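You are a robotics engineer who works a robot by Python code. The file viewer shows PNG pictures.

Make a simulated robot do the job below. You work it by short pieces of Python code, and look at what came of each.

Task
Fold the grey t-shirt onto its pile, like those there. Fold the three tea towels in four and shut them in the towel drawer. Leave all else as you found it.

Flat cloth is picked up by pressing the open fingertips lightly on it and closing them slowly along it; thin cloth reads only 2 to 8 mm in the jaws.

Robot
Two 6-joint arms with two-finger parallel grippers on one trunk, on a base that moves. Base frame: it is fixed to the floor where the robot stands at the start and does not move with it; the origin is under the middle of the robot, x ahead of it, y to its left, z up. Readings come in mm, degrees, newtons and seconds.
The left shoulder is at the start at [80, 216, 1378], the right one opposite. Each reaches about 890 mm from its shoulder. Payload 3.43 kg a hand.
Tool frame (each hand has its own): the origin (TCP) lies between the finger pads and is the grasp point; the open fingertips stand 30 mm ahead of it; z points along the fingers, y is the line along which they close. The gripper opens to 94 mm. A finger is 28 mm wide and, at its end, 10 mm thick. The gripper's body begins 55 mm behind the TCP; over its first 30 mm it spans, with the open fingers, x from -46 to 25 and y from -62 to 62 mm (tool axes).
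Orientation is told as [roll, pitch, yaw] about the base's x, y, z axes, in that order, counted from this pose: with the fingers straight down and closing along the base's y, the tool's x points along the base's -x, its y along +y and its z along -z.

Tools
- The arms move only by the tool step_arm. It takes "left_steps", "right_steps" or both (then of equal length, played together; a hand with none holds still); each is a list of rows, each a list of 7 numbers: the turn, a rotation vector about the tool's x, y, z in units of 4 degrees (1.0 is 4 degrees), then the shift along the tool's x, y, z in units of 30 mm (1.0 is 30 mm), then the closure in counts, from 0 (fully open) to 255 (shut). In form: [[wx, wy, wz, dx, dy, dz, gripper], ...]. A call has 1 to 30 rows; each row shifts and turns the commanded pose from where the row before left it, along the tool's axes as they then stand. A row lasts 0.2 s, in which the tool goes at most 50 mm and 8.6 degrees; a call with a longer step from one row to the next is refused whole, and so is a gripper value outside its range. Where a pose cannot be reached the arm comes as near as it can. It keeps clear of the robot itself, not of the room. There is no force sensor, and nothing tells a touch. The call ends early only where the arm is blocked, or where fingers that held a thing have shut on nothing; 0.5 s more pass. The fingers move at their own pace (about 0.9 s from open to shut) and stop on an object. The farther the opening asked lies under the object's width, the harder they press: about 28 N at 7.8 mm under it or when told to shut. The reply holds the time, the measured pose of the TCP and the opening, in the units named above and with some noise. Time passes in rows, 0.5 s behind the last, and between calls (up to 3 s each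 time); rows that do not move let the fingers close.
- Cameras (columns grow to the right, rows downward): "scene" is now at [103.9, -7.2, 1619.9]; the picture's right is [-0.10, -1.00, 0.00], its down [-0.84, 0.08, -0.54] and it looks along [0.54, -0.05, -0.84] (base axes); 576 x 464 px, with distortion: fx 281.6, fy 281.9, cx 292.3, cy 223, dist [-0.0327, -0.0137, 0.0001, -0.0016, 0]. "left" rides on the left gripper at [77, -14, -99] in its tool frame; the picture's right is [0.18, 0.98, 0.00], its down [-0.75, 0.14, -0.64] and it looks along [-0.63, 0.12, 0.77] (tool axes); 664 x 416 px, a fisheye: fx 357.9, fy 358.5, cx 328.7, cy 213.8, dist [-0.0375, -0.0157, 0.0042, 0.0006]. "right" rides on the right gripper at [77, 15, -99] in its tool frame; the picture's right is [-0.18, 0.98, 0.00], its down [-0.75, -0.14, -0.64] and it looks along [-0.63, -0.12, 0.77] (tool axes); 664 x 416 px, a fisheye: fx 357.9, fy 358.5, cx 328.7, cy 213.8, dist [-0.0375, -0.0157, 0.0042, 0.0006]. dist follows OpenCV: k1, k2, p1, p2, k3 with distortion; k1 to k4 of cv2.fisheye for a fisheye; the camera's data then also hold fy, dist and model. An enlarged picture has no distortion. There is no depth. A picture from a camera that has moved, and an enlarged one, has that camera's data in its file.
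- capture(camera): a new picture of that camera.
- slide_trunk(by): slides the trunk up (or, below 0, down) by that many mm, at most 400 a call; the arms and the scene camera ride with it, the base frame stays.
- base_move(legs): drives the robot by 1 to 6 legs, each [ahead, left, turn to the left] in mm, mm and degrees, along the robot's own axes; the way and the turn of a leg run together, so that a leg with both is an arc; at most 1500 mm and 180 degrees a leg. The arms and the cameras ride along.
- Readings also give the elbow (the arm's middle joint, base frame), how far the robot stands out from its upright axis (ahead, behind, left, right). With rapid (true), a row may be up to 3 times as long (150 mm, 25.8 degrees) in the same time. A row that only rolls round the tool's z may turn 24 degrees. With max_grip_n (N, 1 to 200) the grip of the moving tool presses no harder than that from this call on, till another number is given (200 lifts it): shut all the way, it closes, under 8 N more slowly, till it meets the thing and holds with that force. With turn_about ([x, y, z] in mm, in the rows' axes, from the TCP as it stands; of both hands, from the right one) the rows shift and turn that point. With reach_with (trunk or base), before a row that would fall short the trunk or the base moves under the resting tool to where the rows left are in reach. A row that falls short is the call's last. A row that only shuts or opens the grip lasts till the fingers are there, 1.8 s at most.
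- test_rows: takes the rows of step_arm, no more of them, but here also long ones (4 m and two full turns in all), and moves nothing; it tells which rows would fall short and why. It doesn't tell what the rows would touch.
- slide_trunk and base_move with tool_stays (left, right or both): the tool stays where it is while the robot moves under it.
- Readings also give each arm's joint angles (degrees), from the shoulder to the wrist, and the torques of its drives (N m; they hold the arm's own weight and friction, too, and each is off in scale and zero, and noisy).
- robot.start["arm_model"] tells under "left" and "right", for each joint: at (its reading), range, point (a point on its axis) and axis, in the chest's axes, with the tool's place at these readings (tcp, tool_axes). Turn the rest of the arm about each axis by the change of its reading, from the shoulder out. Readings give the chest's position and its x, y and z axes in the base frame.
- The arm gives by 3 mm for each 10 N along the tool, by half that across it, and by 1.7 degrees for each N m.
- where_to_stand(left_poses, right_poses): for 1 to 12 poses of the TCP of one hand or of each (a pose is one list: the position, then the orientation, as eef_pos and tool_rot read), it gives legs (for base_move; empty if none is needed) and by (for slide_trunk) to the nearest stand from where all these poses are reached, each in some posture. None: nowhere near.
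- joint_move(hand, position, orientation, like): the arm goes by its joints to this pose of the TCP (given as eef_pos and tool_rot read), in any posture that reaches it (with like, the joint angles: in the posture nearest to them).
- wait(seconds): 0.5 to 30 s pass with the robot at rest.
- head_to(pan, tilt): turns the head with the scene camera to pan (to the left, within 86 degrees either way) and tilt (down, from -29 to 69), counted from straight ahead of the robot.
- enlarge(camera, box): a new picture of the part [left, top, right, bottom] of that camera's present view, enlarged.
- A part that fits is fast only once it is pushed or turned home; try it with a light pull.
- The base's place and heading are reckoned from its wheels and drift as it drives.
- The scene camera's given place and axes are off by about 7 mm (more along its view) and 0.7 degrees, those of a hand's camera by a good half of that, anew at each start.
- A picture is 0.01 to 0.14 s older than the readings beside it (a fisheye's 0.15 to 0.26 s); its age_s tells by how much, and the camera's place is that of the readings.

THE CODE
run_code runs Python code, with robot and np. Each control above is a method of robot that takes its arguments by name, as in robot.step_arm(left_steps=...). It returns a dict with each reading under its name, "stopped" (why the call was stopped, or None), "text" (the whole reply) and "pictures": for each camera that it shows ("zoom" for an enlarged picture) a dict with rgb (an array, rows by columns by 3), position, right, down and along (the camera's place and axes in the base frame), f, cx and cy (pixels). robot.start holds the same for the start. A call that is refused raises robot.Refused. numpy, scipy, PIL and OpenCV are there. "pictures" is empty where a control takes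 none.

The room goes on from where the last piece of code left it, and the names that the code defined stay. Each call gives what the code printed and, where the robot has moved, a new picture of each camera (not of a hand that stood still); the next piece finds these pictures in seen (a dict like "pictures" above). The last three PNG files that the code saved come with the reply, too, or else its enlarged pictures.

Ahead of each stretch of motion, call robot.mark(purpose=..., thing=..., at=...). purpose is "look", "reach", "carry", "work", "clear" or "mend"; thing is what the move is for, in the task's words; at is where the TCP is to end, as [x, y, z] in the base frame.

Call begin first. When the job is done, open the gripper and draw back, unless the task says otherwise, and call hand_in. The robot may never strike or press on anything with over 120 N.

Request:
begin()

```text
The code runs in /workdir/runs/start0.
clock: 0.0
left_eef_pos: [515.8, 266.7, 897.4]
left_tool_rot: [0.0, 0.0, 0.0]
left_opening: 94.1
left_joint angles: [6.7, 14.4, 0.0, 94.2, 0.0, -108.6, -6.7]
left_joint torques: [0.82, 12.87, 0.13, 8.15, 0.06, -0.19, 0.1]
left_elbow: [205.0, 230.0, 1035.9]
right_eef_pos: [459.1, -217.0, 909.5]
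right_tool_rot: [0.0, 0.0, 0.1]
right_opening: 94.1
right_joint angles: [0.2, 5.7, 0.0, 107.9, 0.0, -113.6, -0.3]
right_joint torques: [1.24, 7.83, -0.57, 4.08, -0.05, 0.03, 0.04]
right_elbow: [153.0, -216.0, 1021.0]
trunk travel left (down, up): [-710.0, 130.0]
robot x, y, heading: [-3.4, -0.3, -0.1]
stands out: [560.0, 330.0, 330.0, 300.0]
chest position: [0.3, 0.0, 1378.0]
chest axes: [[1.0, 0.0, -0.0002], [0.0, 1.0, 0.0], [0.0002, 0.0, 1.0]]
head pan, tilt: [-5.6, 57.4]
at 0 s; pictures: scene, right, left
```

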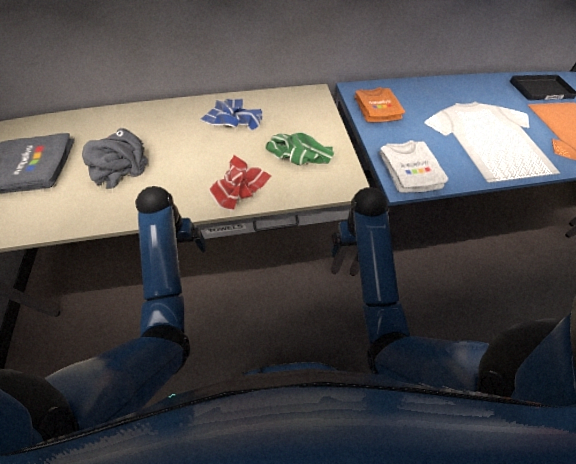

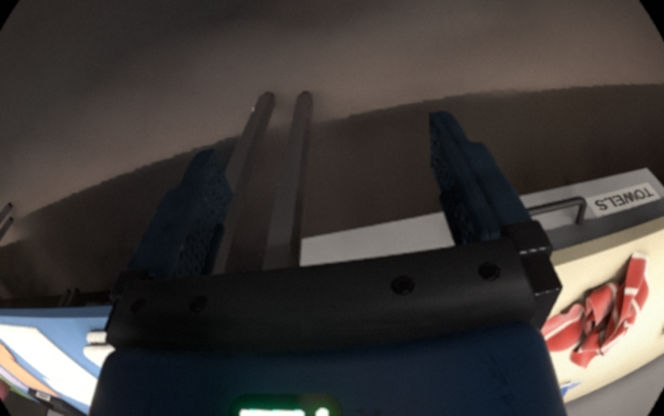

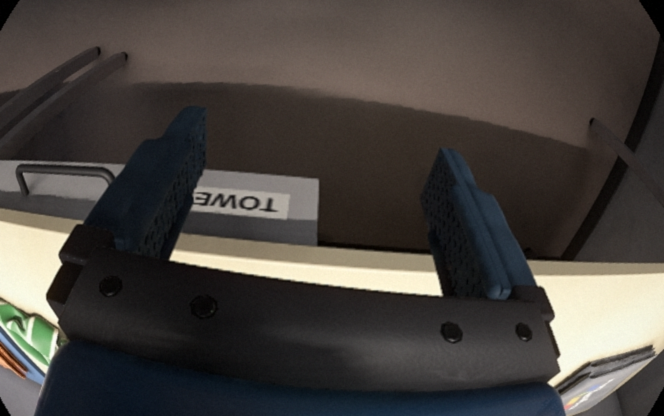

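```python
import numpy as np, json
s=robot.start
for k,v in s.items():
    if k=='pictures':
        for c,p in v.items():
            print(c,{kk:(vv if kk!='rgb' else vv.shape) for kk,vv in p.items()})
    else: print(k,v)
r=robot.enlarge(camera='scene',box=[0,100,180,245])
r=robot.enlarge(camera='scene',box=[180,80,370,250])
r=robot.enlarge(camera='scene',box=[340,60,576,230])
print(r.keys()); print(r['text'])
```

```text
stopped None
text clock: 0.0
left_eef_pos: [515.8, 266.7, 897.4]
left_tool_rot: [0.0, 0.0, 0.0]
left_opening: 94.1
left_joint angles: [6.7, 14.4, 0.0, 94.2, 0.0, -108.6, -6.7]
left_joint torques: [0.82, 12.87, 0.13, 8.15, 0.06, -0.19, 0.1]
left_elbow: [205.0, 230.0, 1035.9]
right_eef_pos: [459.1, -217.0, 909.5]
right_tool_rot: [0.0, 0.0, 0.1]
right_opening: 94.1
right_joint angles: [0.2, 5.7, 0.0, 107.9, 0.0, -113.6, -0.3]
right_joint torques: [1.24, 7.83, -0.57, 4.08, -0.05, 0.03, 0.04]
right_elbow: [153.0, -216.0, 1021.0]
trunk travel left (down, up): [-710.0, 130.0]
robot x, y, heading: [-3.4, -0.3, -0.1]
stands out: [560.0, 330.0, 330.0, 300.0]
chest position: [0.3, 0.0, 1378.0]
chest axes: [[1.0, 0.0, -0.0002], [0.0, 1.0, 0.0], [0.0002, 0.0, 1.0]]
head pan, tilt: [-5.6, 57.4]
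clock 0.0
left_eef_pos [515.8, 266.7, 897.4]
left_tool_rot [0.0, 0.0, 0.0]
left_opening 94.1
left_joint angles [6.7, 14.4, 0.0, 94.2, 0.0, -108.6, -6.7]
left_joint torques [0.82, 12.87, 0.13, 8.15, 0.06, -0.19, 0.1]
left_elbow [205.0, 230.0, 1035.9]
right_eef_pos [459.1, -217.0, 909.5]
right_tool_rot [0.0, 0.0, 0.1]
right_opening 94.1
right_joint angles [0.2, 5.7, 0.0, 107.9, 0.0, -113.6, -0.3]
right_joint torques [1.24, 7.83, -0.57, 4.08, -0.05, 0.03, 0.04]
right_elbow [153.0, -216.0, 1021.0]
trunk travel left (down, up) [-710.0, 130.0]
robot x, y, heading [-3.4, -0.3, -0.1]
stands out [560.0, 330.0, 330.0, 300.0]
chest position [0.3, 0.0, 1378.0]
chest axes [[1.0, 0.0, -0.0002], [0.0, 1.0, 0.0], [0.0002, 0.0, 1.0]]
head pan, tilt [-5.6, 57.4]
scene {'position': array([ 103.9,   -7.2, 1619.9]), 'right': array([-0.0971, -0.9953,  0.    ]), 'down': array([-0.8388,  0.0818, -0.5383]), 'along': array([ 0.5357, -0.0523, -0.8428]), 'f': 281.6, 'cx': 292.3, 'cy': 223.0, 'fy': 281.9, 'dist': array([-0.0327, -0.0137,  0.0001, -0.0016,  0.    ]), 'model': 'radial', 'age_s': 0.025, 'rgb': (464, 576, 3)}
right {'position': array([ 381.8, -202.4, 1008.8]), 'right': array([ 1.824e-01,  9.832e-01, -9.000e-04]), 'down': array([ 0.755 , -0.1396,  0.6408]), 'along': array([ 0.6299, -0.1175, -0.7677]), 'f': 357.9, 'cx': 328.7, 'cy': 213.8, 'fy': 358.5, 'dist': array([-0.0375, -0.0157,  0.0042,  0.0006]), 'model': 'fisheye', 'age_s': 0.189, 'rgb': (416, 664, 3)}
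left {'position': array([438.7, 252.1, 996.6]), 'right': array([-1.843e-01,  9.828e-01, -9.000e-04]), 'down': array([0.7549, 0.1422, 0.6403]), 'along': array([ 0.6294,  0.1174, -0.7681]), 'f': 357.9, 'cx': 328.7, 'cy': 213.8, 'fy': 358.5, 'dist': array([-0.0375, -0.0157,  0.0042,  0.0006]), 'model': 'fisheye', 'age_s': 0.256, 'rgb': (416, 664, 3)}
arm_model {'left': {'at': [6.71, 14.38, 0.0, 94.24, 0.04, -108.64, -6.73], 'range': [[-107.0, 107.0], [-66.0, 124.0], [0.0, 0.0], [2.0, 147.0], [-164.0, 164.0], [-115.0, 115.0], [-172.0, 172.0]], 'point': [[79.7, 215.6, 102.1], [79.7, 215.6, 0.2], [106.6, 218.8, -105.1], [204.8, 230.3, -341.6], [312.2, 243.0, -344.2], [515.4, 266.9, -275.2], [515.4, 266.8, -345.2]], 'axis': [[-0.0002, 0.0, 1.0], [0.1169, -0.9931, 0.0], [0.0, 0.0, 0.0], [0.1169, -0.9931, 0.0], [-0.9411, -0.1107, -0.3195], [0.1166, -0.9932, 0.0007], [-0.0001, 0.0007, 1.0]], 'slides': [False, False, False, False, False, False, False], 'tcp': [515.4, 266.7, -480.2], 'tool_axes': [[-1.0, 0.0006, -0.0001], [0.0006, 1.0, -0.0007], [0.0001, -0.0007, -1.0]]}, 'right': {'at': [0.21, 5.75, 0.0, 107.9, 0.0, -113.63, -0.27], 'range': [[-107.0, 107.0], [-66.0, 124.0], [0.0, 0.0], [2.0, 147.0], [-164.0, 164.0], [-115.0, 115.0], [-172.0, 172.0]], 'point': [[79.7, -215.6, 102.1], [79.7, -215.6, 0.2], [90.6, -215.7, -108.0], [152.9, -215.9, -356.7], [260.8, -216.3, -349.8], [458.6, -217.0, -263.1], [458.6, -217.0, -333.1]], 'axis': [[0.0002, 0.0, -1.0], [-0.0036, -1.0, 0.0], [0.0, 0.0, 0.0], [-0.0036, -1.0, 0.0], [0.916, -0.0033, 0.4013], [-0.0036, -1.0, 0.0001], [0.0004, -0.0001, -1.0]], 'slides': [False, False, False, False, False, False, False], 'tcp': [458.7, -217.0, -468.1], 'tool_axes': [[-1.0, -0.001, -0.0004], [-0.001, 1.0, -0.0001], [0.0004, -0.0001, -1.0]]}}
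dict_keys(['stopped', 'text', '2.16 times; it has an f, cx and cy of its own', 'pictures'])
2.16 times; it has an f, cx and cy of its own
at 0 s; pictures: 002_zoom.png, 003_zoom.png, 004_zoom.png
```

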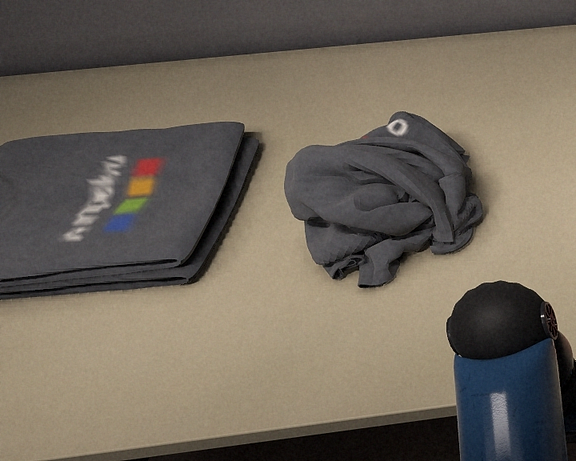

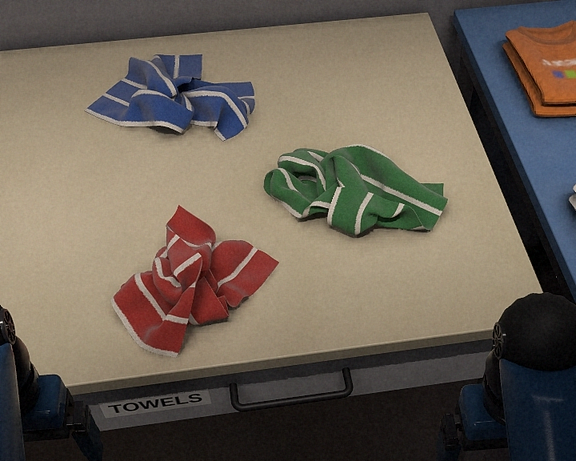

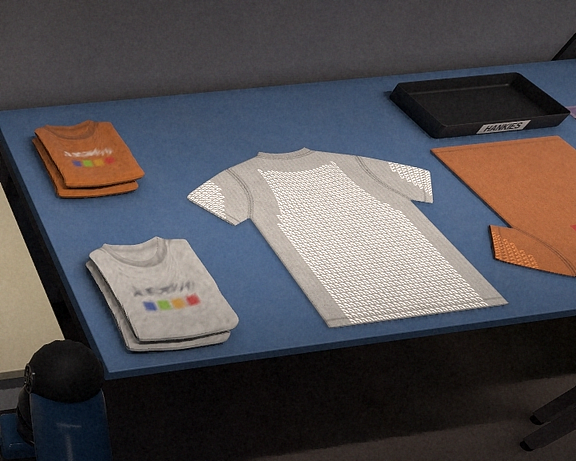

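```python
import cv2
from PIL import Image
def save(p,name,scale=1):
    im=p['rgb'] if isinstance(p,dict) else p
    if scale!=1: im=cv2.resize(im,None,fx=scale,fy=scale,interpolation=cv2.INTER_CUBIC)
    Image.fromarray(im.astype(np.uint8)).save(name)
def ray(p,u,v):
    f=p['f']; fy=p.get('fy',f)
    K=np.array([[f,0,p['cx']],[0,fy,p['cy']],[0,0,1.]])
    pts=np.array([[[u,v]]],float)
    m=p.get('model',None)
    if m=='fisheye':
        n=cv2.fisheye.undistortPoints(pts,K,np.array(p['dist'],float))[0,0]
    elif m=='radial':
        n=cv2.undistortPointsIter(pts,K,np.array(p['dist'],float),None,None,(cv2.TERM_CRITERIA_COUNT|cv2.TERM_CRITERIA_EPS,100,1e-8))[0,0]
    else:
        n=np.array([(u-p['cx'])/f,(v-p['cy'])/fy])
    d=n[0]*np.array(p['right'])+n[1]*np.array(p['down'])+np.array(p['along'])
    return np.array(p['position'],float),d/np.linalg.norm(d)
def onz(p,u,v,z):
    o,d=ray(p,u,v); return o+d*(z-o[2])/d[2]
def proj(p,P):
    P=np.atleast_2d(np.array(P,float))-np.array(p['position'])
    C=np.stack([P@np.array(p['right']),P@np.array(p['down']),P@np.array(p['along'])],1)
    f=p['f']; fy=p.get('fy',f); m=p.get('model',None)
    if m=='fisheye':
        k=p['dist']; r=np.hypot(C[:,0],C[:,1]); th=np.arctan2(r,C[:,2])
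        td=th*(1+k[0]*th**2+k[1]*th**4+k[2]*th**6+k[3]*th**8)
        x=C[:,0]/np.maximum(r,1e-9)*td; y=C[:,1]/np.maximum(r,1e-9)*td
    else:
        x=C[:,0]/C[:,2]; y=C[:,1]/C[:,2]
        if m=='radial':
            k1,k2,p1,p2,k3=p['dist']; r2=x*x+y*y; rr=1+k1*r2+k2*r2**2+k3*r2**3
            x,y=x*rr+2*p1*x*y+p2*(r2+2*x*x), y*rr+p1*(r2+2*y*y)+2*p2*x*y
    return np.stack([x*f+p['cx'],y*fy+p['cy']],1)
def tri(obs):
    A=np.zeros((3,3)); b=np.zeros(3)
    R=[ray(p,u,v) for p,u,v in obs]
    for o,d in R:
        M=np.eye(3)-np.outer(d,d); A+=M; b+=M@o
    X=np.linalg.solve(A,b)
    return X,[float(np.linalg.norm(np.cross(X-o,d))) for o,d in R]
S0=robot.start['pictures']
robot.mark(purpose='look',thing='grey t-shirt pile and table')
r=robot.head_to(pan=28,tilt=48)
print(r['text'])
```

```text
clock: 1.4
left_eef_pos: [515.8, 266.8, 897.4]
left_tool_rot: [0.0, 0.0, 0.0]
left_opening: 94.1
left_joint angles: [6.7, 14.4, 0.0, 94.2, 0.0, -108.6, -6.7]
left_joint torques: [0.84, 12.91, 0.09, 8.25, 0.06, -0.18, 0.09]
left_elbow: [205.0, 230.0, 1035.9]
right_eef_pos: [459.1, -217.0, 909.5]
right_tool_rot: [0.0, 0.0, 0.1]
right_opening: 94.1
right_joint angles: [0.2, 5.7, 0.0, 107.9, 0.0, -113.6, -0.3]
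right_joint torques: [1.07, 7.59, -0.35, 4.17, -0.05, 0.01, 0.07]
right_elbow: [153.0, -216.0, 1021.0]
trunk travel left (down, up): [-710.0, 130.0]
robot x, y, heading: [-3.4, -0.3, -0.1]
stands out: [560.0, 330.0, 330.0, 300.0]
chest position: [0.3, 0.0, 1378.0]
chest axes: [[1.0, 0.0, -0.0002], [0.0, 1.0, 0.0], [0.0002, 0.0, 1.0]]
head pan, tilt: [27.9, 48.1]
at 1 s; pictures: scene
```

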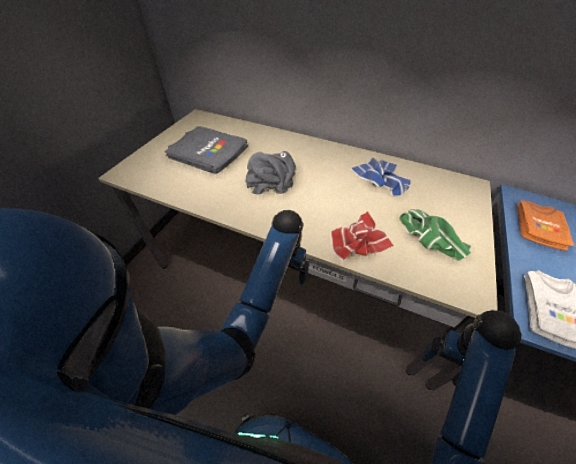

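```python
S1=seen['scene']
print({k:v for k,v in S1.items() if k!='rgb'})
z=robot.enlarge(camera='scene',box=[160,105,256,182])['pictures']['zoom']; Zp=z
z2=robot.enlarge(camera='scene',box=[290,235,500,340])['pictures']['zoom']
save(z,'a.png',2); save(z2,'b.png',2)
im=np.vstack([cv2.resize(S0['left']['rgb'],None,fx=1.5,fy=1.5),cv2.resize(S0['right']['rgb'],None,fx=1.5,fy=1.5)])
save(im,'c.png')
```

```text
{'position': array([ 104.8,   39.5, 1632.8]), 'right': array([ 4.682e-01, -8.836e-01, -1.000e-04]), 'down': array([-0.6574, -0.3483, -0.6683]), 'along': array([ 0.5905,  0.3129, -0.7439]), 'f': 281.6, 'cx': 292.3, 'cy': 223.0, 'fy': 281.9, 'dist': array([-0.0327, -0.0137,  0.0001, -0.0016,  0.    ]), 'model': 'radial', 'age_s': 0.052}
at 1 s; pictures: a.png, b.png, c.png
```

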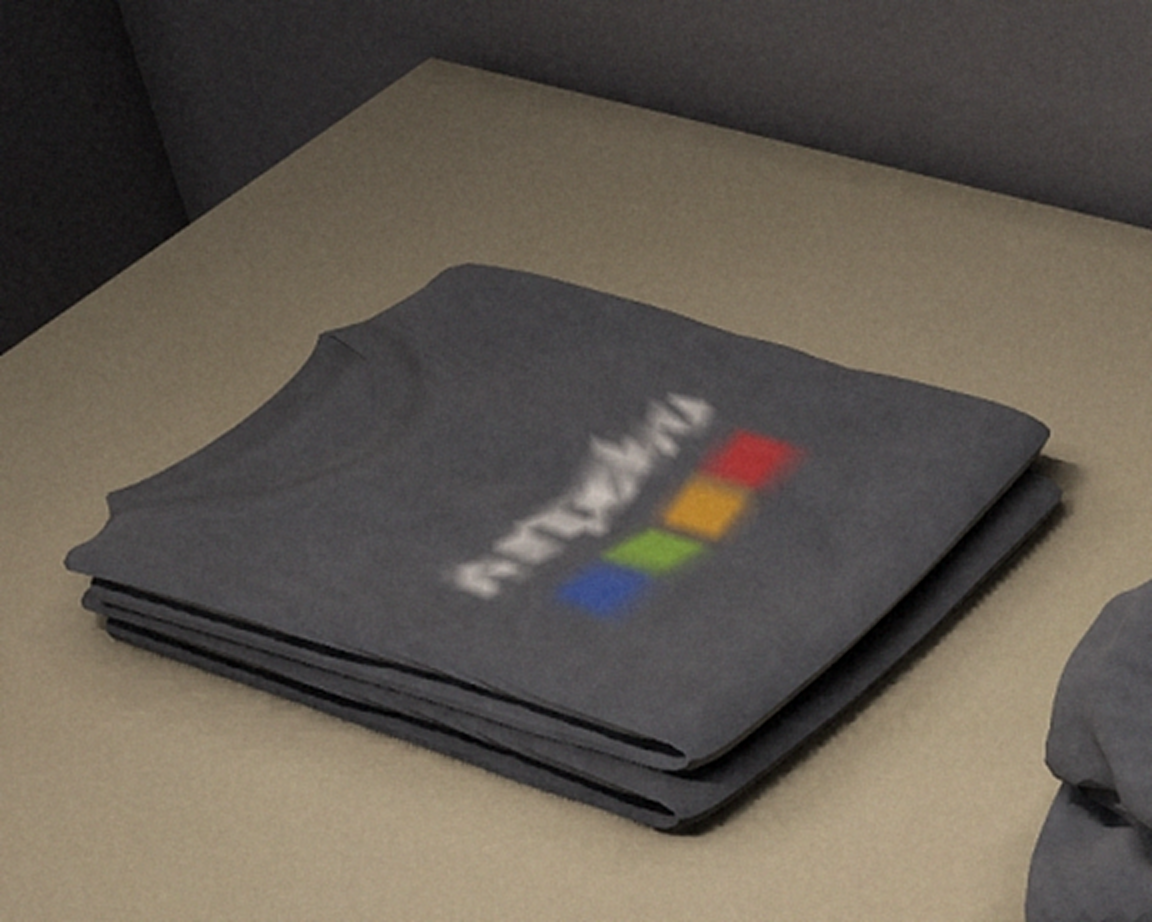

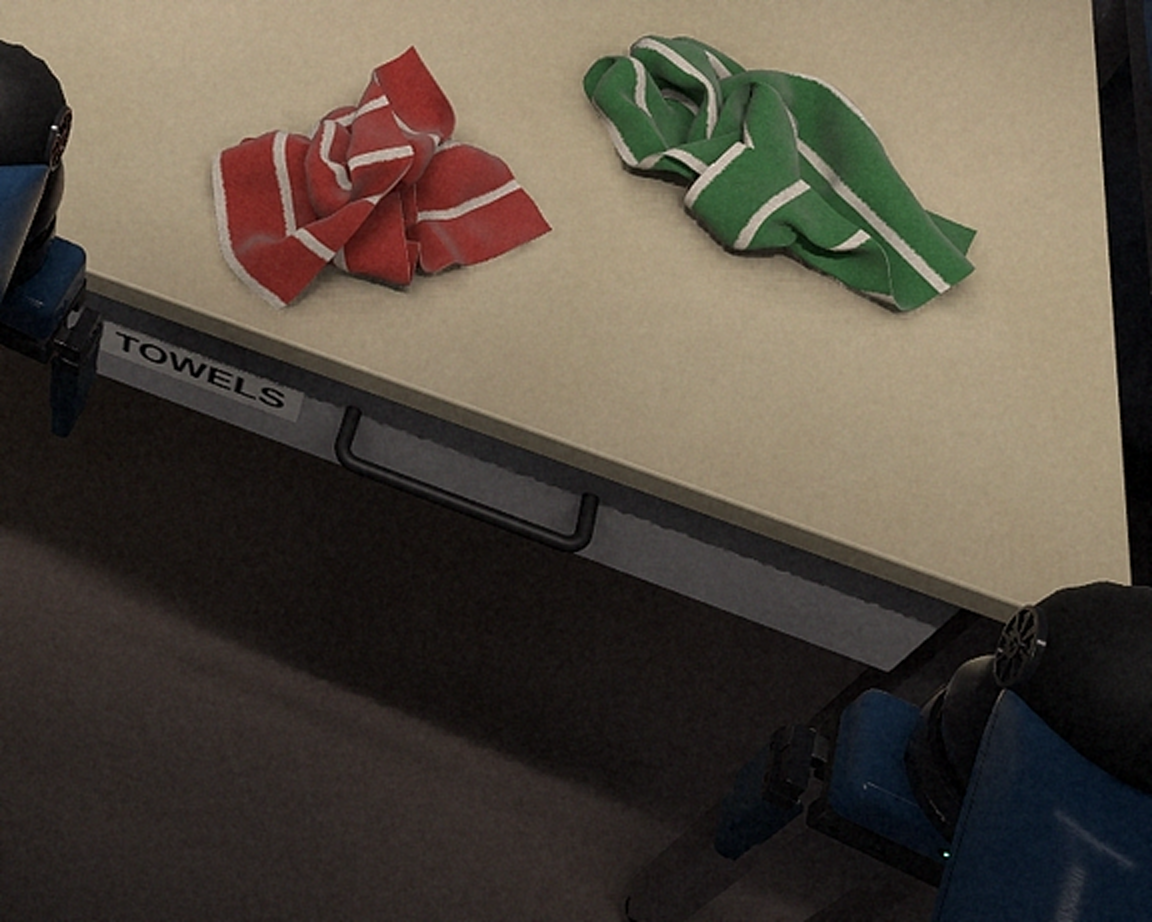

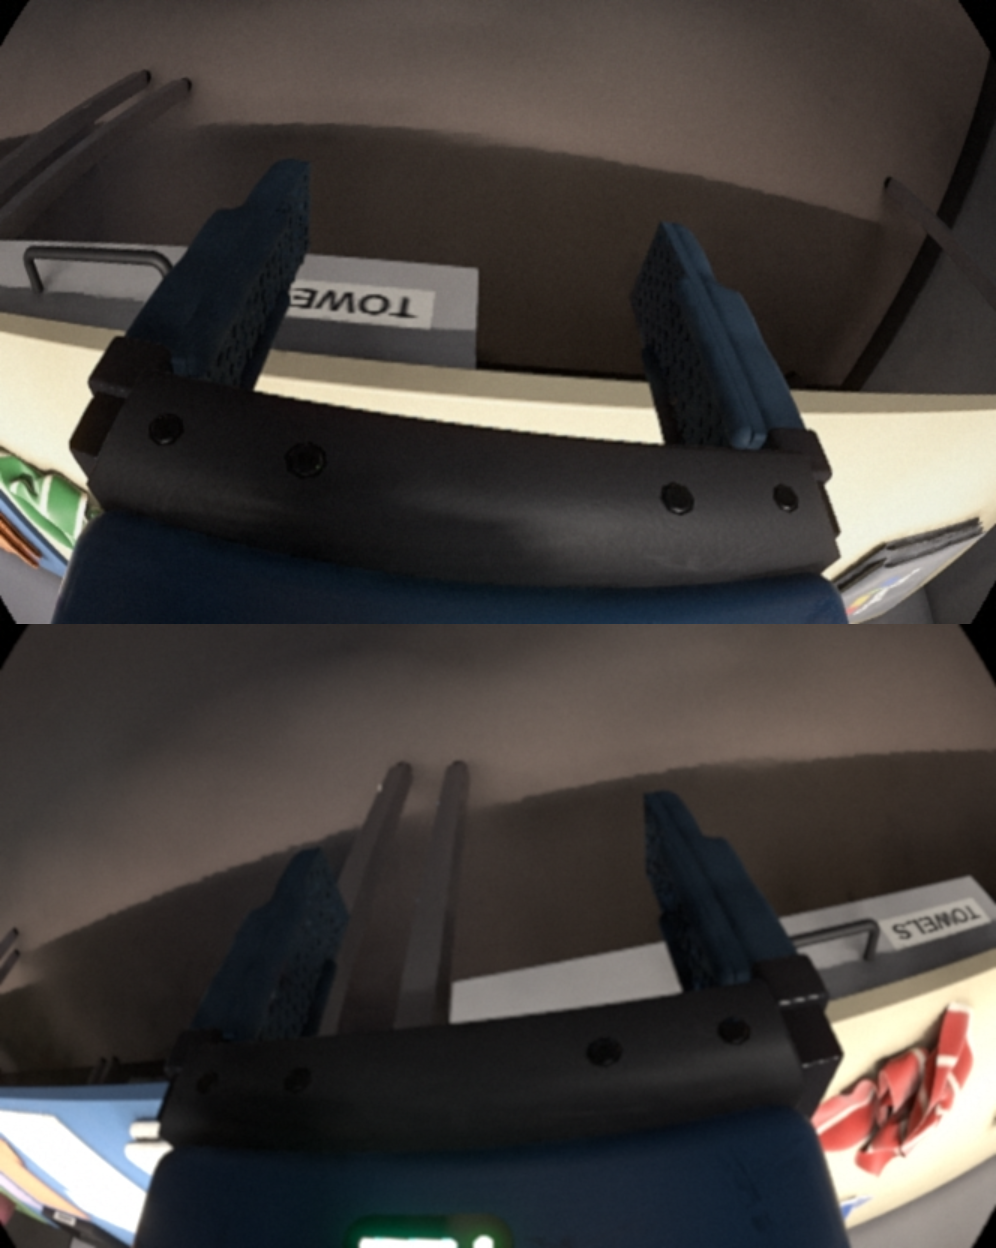

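```python
L=S0['left'];R=S0['right']
print('drawer bl',tri([(L,478/1.5,268/1.5),(R,972/1.5,253/1.5)]))
print('drawer br',tri([(z2,445,335.5),(R,452/1.5,358/1.5)]))
print('red corner',tri([(z2,141.5,153),(R,957/1.5,381/1.5)]))
print('handle L attach',tri([(z2,176.5,205),(R,871/1.5,333/1.5)]))
print('handle R attach',tri([(z2,295.5,249),(L,39/1.5,290/1.5)]))
print('handle L corner',tri([(z2,172,228),(R,876/1.5,301/1.5),(L,160/1.5,260/1.5)]))
print('handle R corner',tri([(z2,290,272),(L,29/1.5,252/1.5)]))
for zz in (740,750,760,780):
    print(zz)
    for n,(u,v) in dict(fl=(100,180),bl=(196,110),br=(491,180),fr=(496,316)).items():
        print(n,onz(S1,u,v,zz).round())
```

```text
drawer bl (array([666.5577863 , 282.67667984, 660.61377759]), [1.1081070296427384, 1.1081070296428819])
drawer br (array([ 723.80940105, -303.53717783,  637.02431007]), [3.067168020124777, 3.067168020124914])
red corner (array([692.54933971, 145.42982367, 800.1441284 ]), [0.6344365274922285, 0.6344365274923803])
handle L attach (array([689.96507549,  80.38141297, 722.86822453]), [0.9072373966200452, 0.9072373966199686])
handle R attach (array([682.36797738, -78.55871555, 746.20551398]), [1.5989835133917885, 1.5989835133918502])
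handle L corner (array([642.36964433,  66.44195531, 736.16477592]), [7.440663109832254, 4.1080051161388855, 4.699761778591943])
handle R corner (array([648.21683775, -80.36131417, 742.89813888]), [2.4655697125039375, 2.465569712504275])
740
fl [ 617. 1408.  740.]
bl [1416. 1470.  740.]
br [1546. -341.  740.]
fr [ 764. -389.  740.]
750
fl [ 612. 1392.  750.]
bl [1401. 1454.  750.]
br [1530. -337.  750.]
fr [ 756. -384.  750.]
760
fl [ 606. 1377.  760.]
bl [1386. 1438.  760.]
br [1514. -332.  760.]
fr [ 749. -379.  760.]
780
fl [ 594. 1346.  780.]
bl [1357. 1406.  780.]
br [1482. -324.  780.]
fr [ 734. -370.  780.]
at 1 s; pictures: none, as the robot has not moved
```

```python
def crop(p,box,s,grid=None):
    im=p['rgb'][box[1]:box[3],box[0]:box[2]]
    im=cv2.resize(im,None,fx=s,fy=s,interpolation=cv2.INTER_CUBIC)
    return im
# profile columns
for nm,p,cols in (('L',L,[10,40,200,260,330,400,580,620,655]),('R',R,[570,600,630,660])):
    g=p['rgb'].astype(float).mean(2)
    for c in cols:
        col=g[190:300,c-1:c+2].mean(1); d=np.diff(col)
        idx=[i for i in range(1,len(d)-1) if d[i]>=d[i-1] and d[i]>d[i+1] and d[i]>8]
        print(nm,c,[(round(190+i+0.5+0.5*(d[i-1]-d[i+1])/(d[i-1]-2*d[i]+d[i+1]),1),int(d[i]),int(col[min(i+3,len(col)-1)])) for i in idx])
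g=z2['rgb'].astype(float).mean(2)
for c in (60,150,250,350,450,490):
    col=g[100:330,c-1:c+2].mean(1); d=-np.diff(col)
    idx=[i for i in range(1,len(d)-1) if d[i]>=d[i-1] and d[i]>d[i+1] and d[i]>10]
    print('z2',c,[(round(100+i+0.5,1),int(d[i]),int(col[min(i+3,len(col)-1)])) for i in idx])
```

```text
L 10 [(np.float64(209.3), 29, 119), (np.float64(222.7), 36, 219)]
L 40 [(np.float64(214.3), 36, 117), (np.float64(228.6), 41, 219)]
L 200 [(np.float64(193.6), 61, 141), (np.float64(199.4), 69, 128), (np.float64(204.9), 46, 153), (np.float64(234.5), 28, 112), (np.float64(252.8), 35, 223)]
L 260 [(np.float64(205.2), 17, 126), (np.float64(210.0), 38, 158), (np.float64(241.3), 33, 115), (np.float64(259.0), 35, 223)]
L 330 [(np.float64(246.8), 43, 132), (np.float64(265.5), 37, 235)]
L 400 [(np.float64(252.2), 49, 133), (np.float64(269.9), 30, 227)]
L 580 [(np.float64(249.3), 8, 42), (np.float64(261.5), 49, 134), (np.float64(275.2), 36, 223)]
L 620 [(np.float64(262.5), 42, 131), (np.float64(274.3), 37, 223)]
L 655 [(np.float64(262.6), 39, 131), (np.float64(273.0), 36, 221)]
R 570 [(np.float64(201.1), 15, 75), (np.float64(206.7), 18, 102), (np.float64(246.3), 23, 130), (np.float64(261.2), 35, 238)]
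R 600 [(np.float64(193.9), 12, 160), (np.float64(201.4), 23, 88), (np.float64(205.7), 36, 116), (np.float64(209.7), 27, 162), (np.float64(237.3), 27, 135), (np.float64(251.7), 33, 238), (np.float64(287.0), 8, 76), (np.float64(291.6), 9, 112)]
R 630 [(np.float64(200.2), 25, 158), (np.float64(227.5), 25, 120), (np.float64(241.4), 37, 233), (np.float64(260.6), 8, 114), (np.float64(287.2), 37, 239)]
R 660 [(np.float64(216.8), 24, 120), (np.float64(229.8), 34, 229)]
z2 60 [(141.5, 40, 64), (150.5, 33, 34), (166.5, 48, 95), (178.5, 13, 65), (190.5, 47, 18)]
z2 150 [(115.5, 17, 148), (120.5, 28, 57), (173.5, 42, 63), (183.5, 28, 24), (224.5, 38, 18)]
z2 250 [(209.5, 37, 64), (219.5, 35, 34), (255.5, 32, 49), (259.5, 26, 14)]
z2 350 [(245.5, 31, 64), (255.5, 29, 32), (300.5, 35, 21)]
z2 450 [(126.5, 46, 61), (154.5, 39, 109), (281.5, 35, 67), (292.5, 28, 25)]
z2 490 [(296.5, 34, 60), (306.5, 44, 14), (326.5, 11, 111)]
at 1 s; pictures: none, as the robot has not moved
```

```python
from scipy.optimize import least_squares
obsT=[(L,10,222.7),(L,40,228.6),(L,200,252.8),(L,260,259),(L,330,265.5),(L,400,269.9),(L,580,275.2),(L,620,274.3),(L,655,273),(R,570,261.2),(R,600,251.7),(R,630,241.4),(R,660,229.8),(z2,60,141.5),(z2,150,173.5),(z2,250,209.5),(z2,350,245.5),(z2,450,281.5),(z2,490,296.5)]
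def res(x):
    out=[]
    for p,u,v in obsT:
        o,d=ray(p,u,v)
        P=np.array([x[0],0,x[2]]); e=np.array([x[1],1,0]); n=np.cross(d,e); n/=np.linalg.norm(n)
        out.append((P-o)@n/np.linalg.norm((onz(p,u,v,x[2])-o))*500)
    return out
s=least_squares(res,[660,0,790]); print(s.x,np.round(s.fun,1))
ZT=s.x[2]
for n,(u,v) in dict(fl=(100,180),bl=(196,110),br=(491,180),fr=(496,316)).items():
    print(n,onz(S1,u,v,ZT).round())
for n,(u,v) in dict(a=(65,566),b=(470,264),c=(1048,432),d=(690,768),n1=(108,497),n2=(322,335),low=(670,833)).items():
    print(n,onz(Zp,u/2,v/2,ZT+25).round(),onz(Zp,u/2,v/2,ZT).round())
```

```text
[ 6.86461642e+02 -6.56021015e-02  7.87307438e+02] [-1.  -1.  -1.1 -0.5 -0.6  0.1 -0.   0.3  0.4  1.   0.9  0.6  0.7  0.9
  0.6  0.6  0.5  0.5  0.7]
fl [ 590. 1335.  787.]
bl [1346. 1394.  787.]
br [1470. -321.  787.]
fr [ 729. -366.  787.]
a [ 880. 1189.  812.] [ 904. 1224.  787.]
b [1160. 1203.  812.] [1192. 1239.  787.]
c [1167.  873.  812.] [1200.  898.  787.]
d [893. 861. 812.] [917. 886. 787.]
n1 [ 928. 1211.  812.] [ 953. 1247.  787.]
n2 [1077. 1222.  812.] [1106. 1258.  787.]
low [856. 842. 812.] [879. 866. 787.]
at 1 s; pictures: none, as the robot has not moved
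```

```python
from scipy.spatial.transform import Rotation as Rot
AM=robot.start['arm_model']
def fk(hand,q):
    m=AM[hand]; R=np.eye(3); t=np.zeros(3); pts=[]
    for i in range(7):
        a=np.array(m['axis'][i],float); p=np.array(m['point'][i],float)
        pts.append(R@p+t)
        if np.linalg.norm(a)<0.5: continue
        Ri=Rot.from_rotvec(a/np.linalg.norm(a)*np.radians(q[i]-m['at'][i])).as_matrix()
        t=t+R@(p-Ri@p); R=R@Ri
    return R@np.array(m['tcp'])+t, R@np.array(m['tool_axes']).T, pts
R0=np.diag([-1.,1,-1])
def RPY(r,p,y): return Rot.from_euler('xyz',[r,p,y],degrees=True).as_matrix()@R0
def toRPY(Rm): return Rot.from_matrix(Rm@R0.T).as_euler('xyz',degrees=True)
# planar workspace: radial range from the shoulder axis for TCP height under the shoulder and forward tilt
import itertools
m=AM['right']
q2=np.arange(-66,124.1,1.); q4=np.arange(2,147.1,1.)
sh=np.array([79.7,0.2]); el=np.array([152.9,-356.7]); wr=np.array([458.6,-263.1])
def rot2(v,a): 
    c,s=np.cos(a),np.sin(a); return np.stack([c*v[0]-s*v[1],s*v[0]+c*v[1]],-1)
A,B=np.meshgrid(q2,q4,indexing='ij')
E=rot2(el-sh,np.radians(A-5.75)); W=E+rot2(wr-el,np.radians(A-5.75+B-107.9))
for tilt in (0,20,35,50):
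    q6=tilt-A-B; T=W+205*np.array([np.sin(np.radians(tilt)),-np.cos(np.radians(tilt))])
    row=[]
    for dz in (-650,-600,-550,-500,-450,-400,-350,-300,-200,-100,0,100):
        ok=(np.abs(q6)<=114)&(np.abs(T[...,1]-dz)<6)
        row.append(f"{dz}:{int(T[ok][:,0].min())}-{int(T[ok][:,0].max())}" if ok.any() else f"{dz}:--")
    print(tilt,' '.join(row))
z=robot.enlarge(camera='scene',box=[230,135,320,207])['pictures']['zoom']; save(z,'a.png',2); Zs=z
S=S0['scene']
for n,(u,v) in dict(hemL=(487,182),hemR=(559,173),slL=(424,122),slR=(529,127),colL=(457,103),colR=(478,101),armL=(452,134),armR=(520,130)).items():
    print(n,onz(S,u,v,790).round())
```

```text
0 -650:-523-524 -600:-562-561 -550:-593-593 -500:-615-619 -450:92-640 -400:518-656 -350:575-669 -300:613-677 -200:656-684 -100:669-676 0:648-653 100:--
20 -650:-442-583 -600:-482-623 -550:-515-656 -500:-541-683 -450:117-705 -400:232-723 -350:398-736 -300:521-745 -200:625-754 -100:674-748 0:688-727 100:674-689
35 -650:-373-607 -600:-417-650 -550:-452-688 -500:-482-718 -450:-500-743 -400:240-762 -350:310-778 -300:347-789 -200:536-801 -100:624-798 0:666-781 100:676-749
50 -650:-295-609 -600:-346-660 -550:-388-701 -500:-422-736 -450:-450-764 -400:147-787 -350:303-806 -300:362-821 -200:414-838 -100:527-840 0:604-829 100:638-801
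hemL [ 748. -845.  790.]
hemR [  770. -1197.   790.]
slL [1123. -719.  790.]
slR [ 1059. -1228.   790.]
colL [1255. -943.  790.]
colR [ 1266. -1063.   790.]
armL [1033. -819.  790.]
armR [ 1040. -1167.   790.]
at 1 s; pictures: a.png
```

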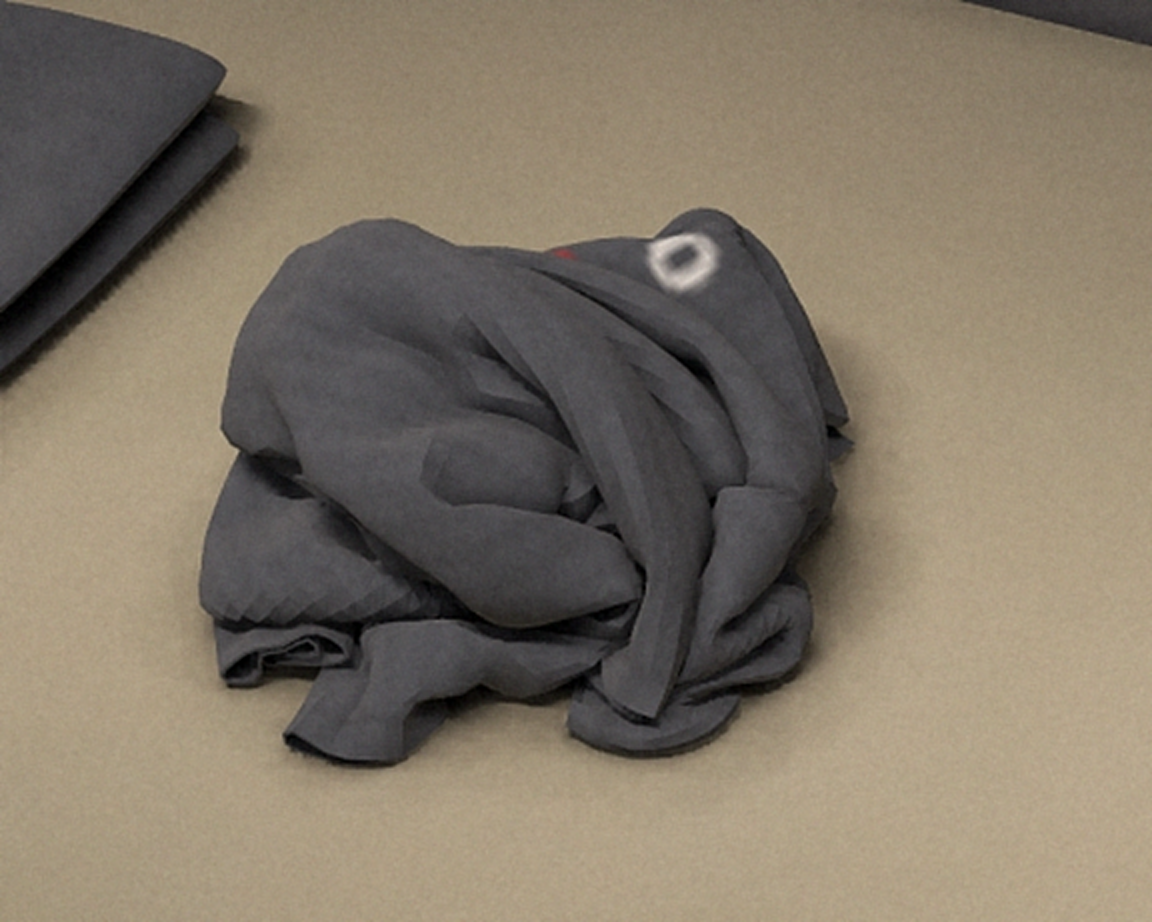

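```python
lib=r'''
from scipy.spatial.transform import Rotation as Rot, Slerp, RotationSpline
from scipy.interpolate import PchipInterpolator
def Rz(a): a=np.radians(a); return np.array([[np.cos(a),-np.sin(a),0],[np.sin(a),np.cos(a),0],[0,0,1]])
def Ry(a): a=np.radians(a); return np.array([[np.cos(a),0,np.sin(a)],[0,1,0],[-np.sin(a),0,np.cos(a)]])
def Rx(a): a=np.radians(a); return np.array([[1,0,0],[0,np.cos(a),-np.sin(a)],[0,np.sin(a),np.cos(a)]])
ST={}
def upd(r):
    for k,v in r.items():
        if k not in('pictures','text'): ST[k]=v
    return r
def chest():
    return np.array(ST['chest position'],float), np.array(ST['chest axes'],float).T
def ik(hand,P,Rm,ch=None,like=None):
    c,A=ch if ch is not None else chest()
    p=A.T@(np.array(P,float)-c); Rm=A.T@Rm; s=1 if hand=='left' else -1
    W=p-205*Rm[:,2]-np.array([79.7,s*215.6,0.2])
    yaw=np.degrees(np.arctan2(W[1],W[0])); r=np.hypot(W[0],W[1]); D=np.hypot(r,W[2])
    l1,l2=364.3,319.7
    ce=(D*D-l1*l1-l2*l2)/(2*l1*l2); over=max(0,D-(l1+l2))
    e=np.degrees(np.arccos(np.clip(ce,-1,1)))
    a=np.degrees(np.arctan2(r,-W[2]))-np.degrees(np.arctan2(l2*np.sin(np.radians(e)),l1+l2*np.cos(np.radians(e))))
    q2=a-5.84; q4=e+5.84+6.63
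    M=(Rz(yaw)@Ry(-(q2+q4))).T@Rm@R0.T
    b=np.degrees(np.arccos(np.clip(M[2,2],-1,1))); a5=np.degrees(np.arctan2(M[1,2],M[0,2])); a7=np.degrees(np.arctan2(M[2,1],-M[2,0]))
    wrap=lambda x:(x+180)%360-180
    sols=[np.array([s*yaw,q2,0,q4,s*a5,-b,s*a7]),np.array([s*yaw,q2,0,q4,wrap(s*a5+180),b,wrap(s*a7+180)])]
    if like is None: like=np.array([0,0,0,90,0,-90,0])
    q=min(sols,key=lambda x:np.abs(x-like)[4:].sum())
    rg=np.array(AM[hand]['range']); mg=np.minimum(q-rg[:,0],rg[:,1]-q); mg[2]=99
    return q,min(mg.min(),(l1+l2-D)/2)
def ori(az=0,tilt=0,spin=0):
    """fingers lean by tilt toward azimuth az (base frame); spin = heading of the hand (0: closing along y)"""
    return Rz(az)@Ry(-tilt)@Rz(spin-az)@R0
CMD={}
def sync(h=None):
    for k in (['left','right'] if h is None else [h]):
        g=CMD[k][2] if k in CMD else 0
        CMD[k]=[np.array(ST[k+'_eef_pos'],float),RPY(*ST[k+'_tool_rot']),g]
def G(mm): return float(np.clip(255*(1-mm/94.),0,255))
def plan(left=None,right=None,v=40,w=7.5,ease=True,n=None):
    """waypoints: (pos,R or None,grip or None); same count for both hands"""
    W={k:x for k,x in (('left',left),('right',right)) if x}
    K={}
    for h,ws in W.items():
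        P=[CMD[h][0]];Rs=[CMD[h][1]];g=[CMD[h][2]]
        for x in ws:
            x=list(x)+[None]*(3-len(x))
            P.append(P[-1] if x[0] is None else np.array(x[0],float)); Rs.append(Rs[-1] if x[1] is None else x[1]); g.append(g[-1] if x[2] is None else x[2])
        K[h]=(np.array(P),Rot.from_matrix(np.array(Rs)),np.array(g,float))
    m=len(next(iter(K.values()))[0])
    seg=np.zeros(m-1)
    for h,(P,Rs,g) in K.items():
        assert len(P)==m
        seg=np.maximum(seg,np.maximum(np.linalg.norm(np.diff(P,axis=0),axis=1)/v,np.degrees((Rs[:-1].inv()*Rs[1:]).magnitude())/w))
    T=np.r_[0,np.cumsum(np.maximum(seg,0.3))]
    tt=np.linspace(0,T[-1],600); cost=np.zeros(599); F={}
    for h,(P,Rs,g) in K.items():
        F[h]=(PchipInterpolator(T,P),Slerp(T,Rs),g)
        pp=F[h][0](tt); rr=F[h][1](tt)
        cost=np.maximum(cost,np.maximum(np.linalg.norm(np.diff(pp,axis=0),axis=1)/v,np.degrees((rr[:-1].inv()*rr[1:]).magnitude())/w))
    C=np.r_[0,np.cumsum(cost+1e-6)]
    N=n or max(1,int(np.ceil(C[-1]+(1.2 if ease else 0))))
    wt=np.ones(N)
    if ease and N>=3: wt[0]=0.45; wt[-1]=0.35
    ts=np.clip(np.interp(np.cumsum(wt)/wt.sum()*C[-1],C,tt),0,T[-1])
    return {h:[(F[h][0](t),F[h][1](t).as_matrix(),float(np.interp(t,T,F[h][2]))) for t in ts] for h in K}
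def torows(h,poses):
    p,Rm,g=CMD[h]; rows=[]
    for P,Rn,gn in poses:
        rows.append([*(np.degrees(Rot.from_matrix(Rm.T@Rn).as_rotvec())/4),*(Rm.T@(P-p)/30),float(round(gn))]); p,Rm=P,Rn
    return [[float(x) for x in r] for r in rows]
def segd(a,b,c,d):
    s=np.linspace(0,1,12)[:,None]; A=a+(b-a)*s; B=c+(d-c)*s
    return np.linalg.norm(A[:,None]-B[None],axis=2).min()
def links(h,P,Rm,q,ch=None):
    c,A=ch if ch is not None else chest(); _,_,pts=fk(h,q); pts=[A@x+c for x in pts]
    g=lambda x,y,z:P+Rm@np.array([x,y,z])
    return [(pts[3],pts[5],48),(pts[5],g(-10,0,-85),48),(g(-10,-40,-70),g(-10,40,-70),36),(g(0,0,-50),g(0,0,20),20),(g(70,0,-105),g(40,0,-105),28)]
def check(pl,ch=None,verbose=True):
    ok=True; Q={}
    for h,poses in pl.items():
        like=np.array(ST[h+'_joint angles'],float); worst=(99,None,None); Q[h]=[]; jump=0
        for i,(P,Rm,g) in enumerate(poses):
            q,mg=ik(h,P,Rm,ch,like); jump=max(jump,np.abs(q-like).max()); like=q; Q[h].append(q)
            if mg<worst[0]: worst=(mg,i,q)
        if worst[0]<0: ok=False
        if verbose: print(h,'rows',len(poses),'margin %.1f at %d'%worst[:2],np.round(worst[2]).astype(int),'jump %.0f'%jump)
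    n=len(next(iter(pl.values()))); cl=(999,0)
    for i in range(n):
        LL={h:(links(h,pl[h][i][0],pl[h][i][1],Q[h][i],ch) if h in pl else links(h,CMD[h][0],CMD[h][1],np.array(ST[h+'_joint angles']),ch)) for h in('left','right')}
        d=min(segd(a,b,c,e)-r1-r2 for a,b,r1 in LL['left'] for c,e,r2 in LL['right'])
        if d<cl[0]: cl=(d,i)
    if verbose: print('arm-arm clearance %.0f at %d'%cl)
    return ok
def brief():
    for h in('left','right'):
        print(h,ST[h+'_eef_pos'],ST[h+'_tool_rot'],'open',ST[h+'_opening'],'err',np.round(np.array(ST[h+'_eef_pos'])-CMD[h][0],1),'tq',ST[h+'_joint torques'])
    print('t',ST['clock'],'base',ST['robot x, y, heading'],'chest z',ST['chest position'][2],'stopped',ST.get('stopped'))
def play(pl,quiet=False,**kw):
    n=len(next(iter(pl.values()))); r=None
    for i in range(0,n,30):
        part={h:p[i:i+30] for h,p in pl.items()}
        r=upd(robot.step_arm(**{h+'_steps':torows(h,p) for h,p in part.items()},**kw))
        for h,p in part.items(): CMD[h]=[np.array(p[-1][0]),p[-1][1],round(p[-1][2])]
        if r['stopped']:
            print('STOPPED',r['stopped']); brief(); sync(); return r
    if not quiet: brief()
    return r
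def go(left=None,right=None,v=40,w=7.5,ease=True,n=None,dry=False,quiet=False,**kw):
    pl=plan(left,right,v,w,ease,n); ok=check(pl,verbose=not quiet)
    if dry: return pl
    if not ok: check(pl); raise RuntimeError('unreachable')
    return play(pl,quiet=quiet,**kw)
def RB(x,y,z):
    """robot-frame point to base frame"""
    bx,by,hd=ST['robot x, y, heading']; c=np.array(ST['chest position']); return Rz(hd)@np.array([x,y,0.])+np.array([c[0],c[1],z])
def HD(): return ST['robot x, y, heading'][2]
def drive(x,y,hd,**kw):
    bx,by,h0=ST['robot x, y, heading']; d=np.array([x-bx,y-by,0.]); dt=hd-h0
    if abs(dt)>1e-3:
        a=np.radians(dt); d=Rz(-h0-dt/2)@d*(a/2)/np.sin(a/2)
    else: d=Rz(-h0)@d
    r=upd(robot.base_move(legs=[[float(d[0]),float(d[1]),float(dt)]],**kw)); sync(); brief(); return r
def head(p,t): return upd(robot.head_to(pan=p,tilt=t))
def cap(c='scene'): return robot.capture(camera=c)['pictures'][c]
def zoom(box,c='scene',name=None,s=2):
    z=robot.enlarge(camera=c,box=[int(b) for b in box])['pictures']['zoom']
    if name: save(z,name,s)
    return z
'''
open('/workdir/lib.py','w').write(lib); exec(lib)
upd(r if 'clock' in r else robot.start); upd(robot.start); sync()
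for h in('left','right'):
    print(ik(h,CMD[h][0],CMD[h][1]))
    q=np.array([20,30,0,80,35,-70,40.]); P,Rm,_=fk(h,q); print(ik(h,P+chest()[0],Rm)[0].round(1))
pl=go(left=[([470,370,1010],ori(0,35,0))],right=[([470,-370,1010],ori(0,35,0))],dry=True)
print(robot.test_rows(left_steps=torows('left',pl['left']),right_steps=torows('right',pl['right']))['text'])
```

```text
(array([ 6.68687620e+00,  1.44029970e+01,  0.00000000e+00,  9.41596310e+01,
        1.40747438e-03, -1.08551247e+02, -6.68642814e+00]), np.float64(6.448752890619417))
[ 20.  30.   0.  80.  35. -70.  40.]
(array([ 2.11560479e-01,  5.77582422e+00,  0.00000000e+00,  1.07809118e+02,
        4.61645247e-05, -1.13573484e+02, -3.11542008e-01]), np.float64(1.426515981192324))
[ 20.  30.   0.  80.  35. -70.  40.]
left rows 6 margin 7.1 at 0 [   8   13    0   99    0 -108   -8] jump 9
right rows 6 margin 2.7 at 0 [   2    5    0  111    0 -112   -2] jump 7
arm-arm clearance 356 at 0
every row is in reach
at 1 s; pictures: scene
```

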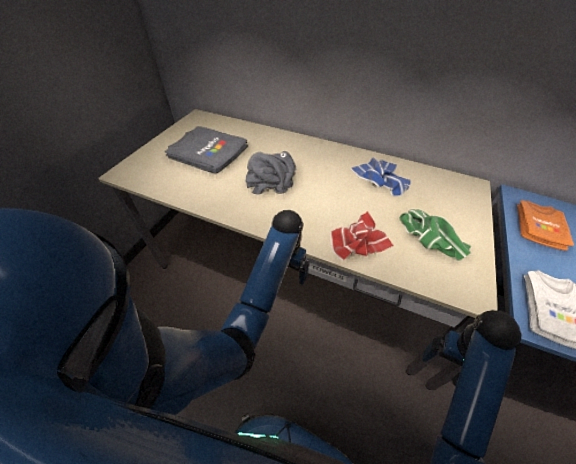

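```python
robot.mark(purpose='reach',thing='grey t-shirt',at=[790,860,1020])
go(left=[([430,300,1020],ori(-20,38,-25))],right=[([430,-300,1020],ori(20,38,25))])
drive(385,540,4.1)
head(0,56)
```

```text
left rows 8 margin 6.7 at 0 [   7   13    0   98    1 -108   -9] jump 8
right rows 8 margin 2.3 at 0 [   1    4    0  111    0 -113   -3] jump 7
arm-arm clearance 327 at 7
left [430.4, 299.6, 1020.4] [4.0, -37.7, -26.6] open 94.1 err [ 0.4 -0.4  0.4] tq [0.34, 6.22, 0.03, 8.1, 0.42, 0.31, 0.11]
right [429.9, -299.6, 1020.5] [-4.0, -37.8, 26.3] open 94.1 err [-0.1  0.4  0.5] tq [0.29, 4.43, -0.47, 4.19, 0.14, 0.47, 0.08]
t 3.4 base [-3.4, -0.3, -0.1] chest z 1378.0 stopped None
left [808.7, 849.5, 1021.1] [4.1, -37.7, -23.6] open 94.1 err [0. 0. 0.] tq [0.59, 5.51, 0.11, 7.86, 0.37, 0.49, 0.12]
right [839.8, 250.5, 1020.3] [-3.9, -37.8, 29.2] open 94.1 err [0. 0. 0.] tq [1.31, 4.26, -0.93, 3.86, 0.38, 0.43, -0.01]
t 7.3 base [396.2, 528.8, 2.9] chest z 1378.0 stopped None
at 9 s; pictures: scene, right, left
```

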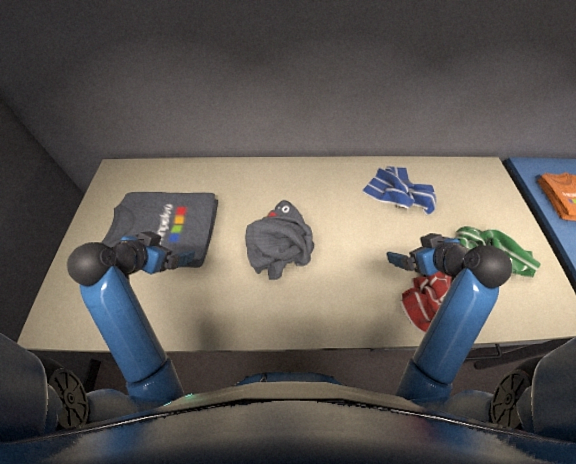

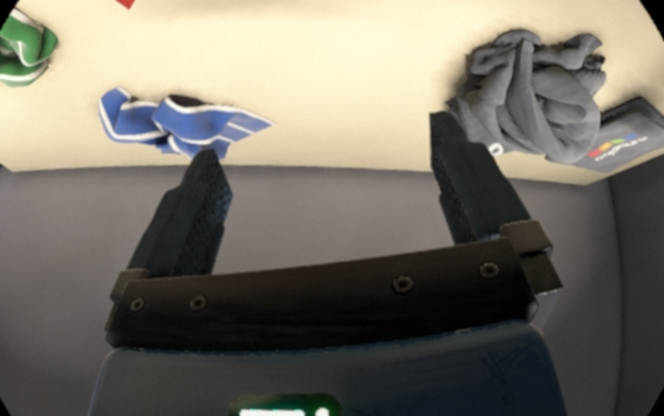

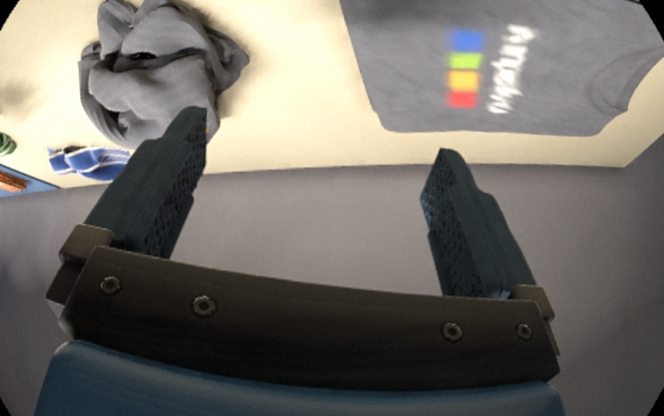

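```python
S2=seen['scene']; L2=seen['left']; R2=seen['right']
def enh(im,gam=0.7,lo=None,hi=None):
    g=im.astype(float); lo=np.percentile(g,1) if lo is None else lo; hi=np.percentile(g,99) if hi is None else hi
    return (np.clip((g-lo)/(hi-lo),0,1)**gam*255).astype(np.uint8)
za=zoom([228,196,334,282]); save(enh(za['rgb'],0.9,10,150),'a.png',2)
zb=zoom([440,10,630,170],'right'); save(zb['rgb'][::-1,::-1],'b.png',1.5)
zc=zoom([60,0,260,150],'left'); save(zc['rgb'][::-1,::-1],'c.png',1.5)
print(za['rgb'].shape,zb['rgb'].shape,zc['rgb'].shape)
for n,(u,v) in dict(fl=(18,350),bl=(104,159),br=(500,157),f=(400,348)).items():
    print(n,onz(S2,u,v,790).round())
```

```text
(461, 576, 3) (664, 664, 3) (664, 664, 3)
fl [ 580. 1325.  790.]
bl [1347. 1388.  790.]
br [1454. -325.  790.]
f [659. 244. 790.]
at 9 s; pictures: a.png, b.png, c.png
```

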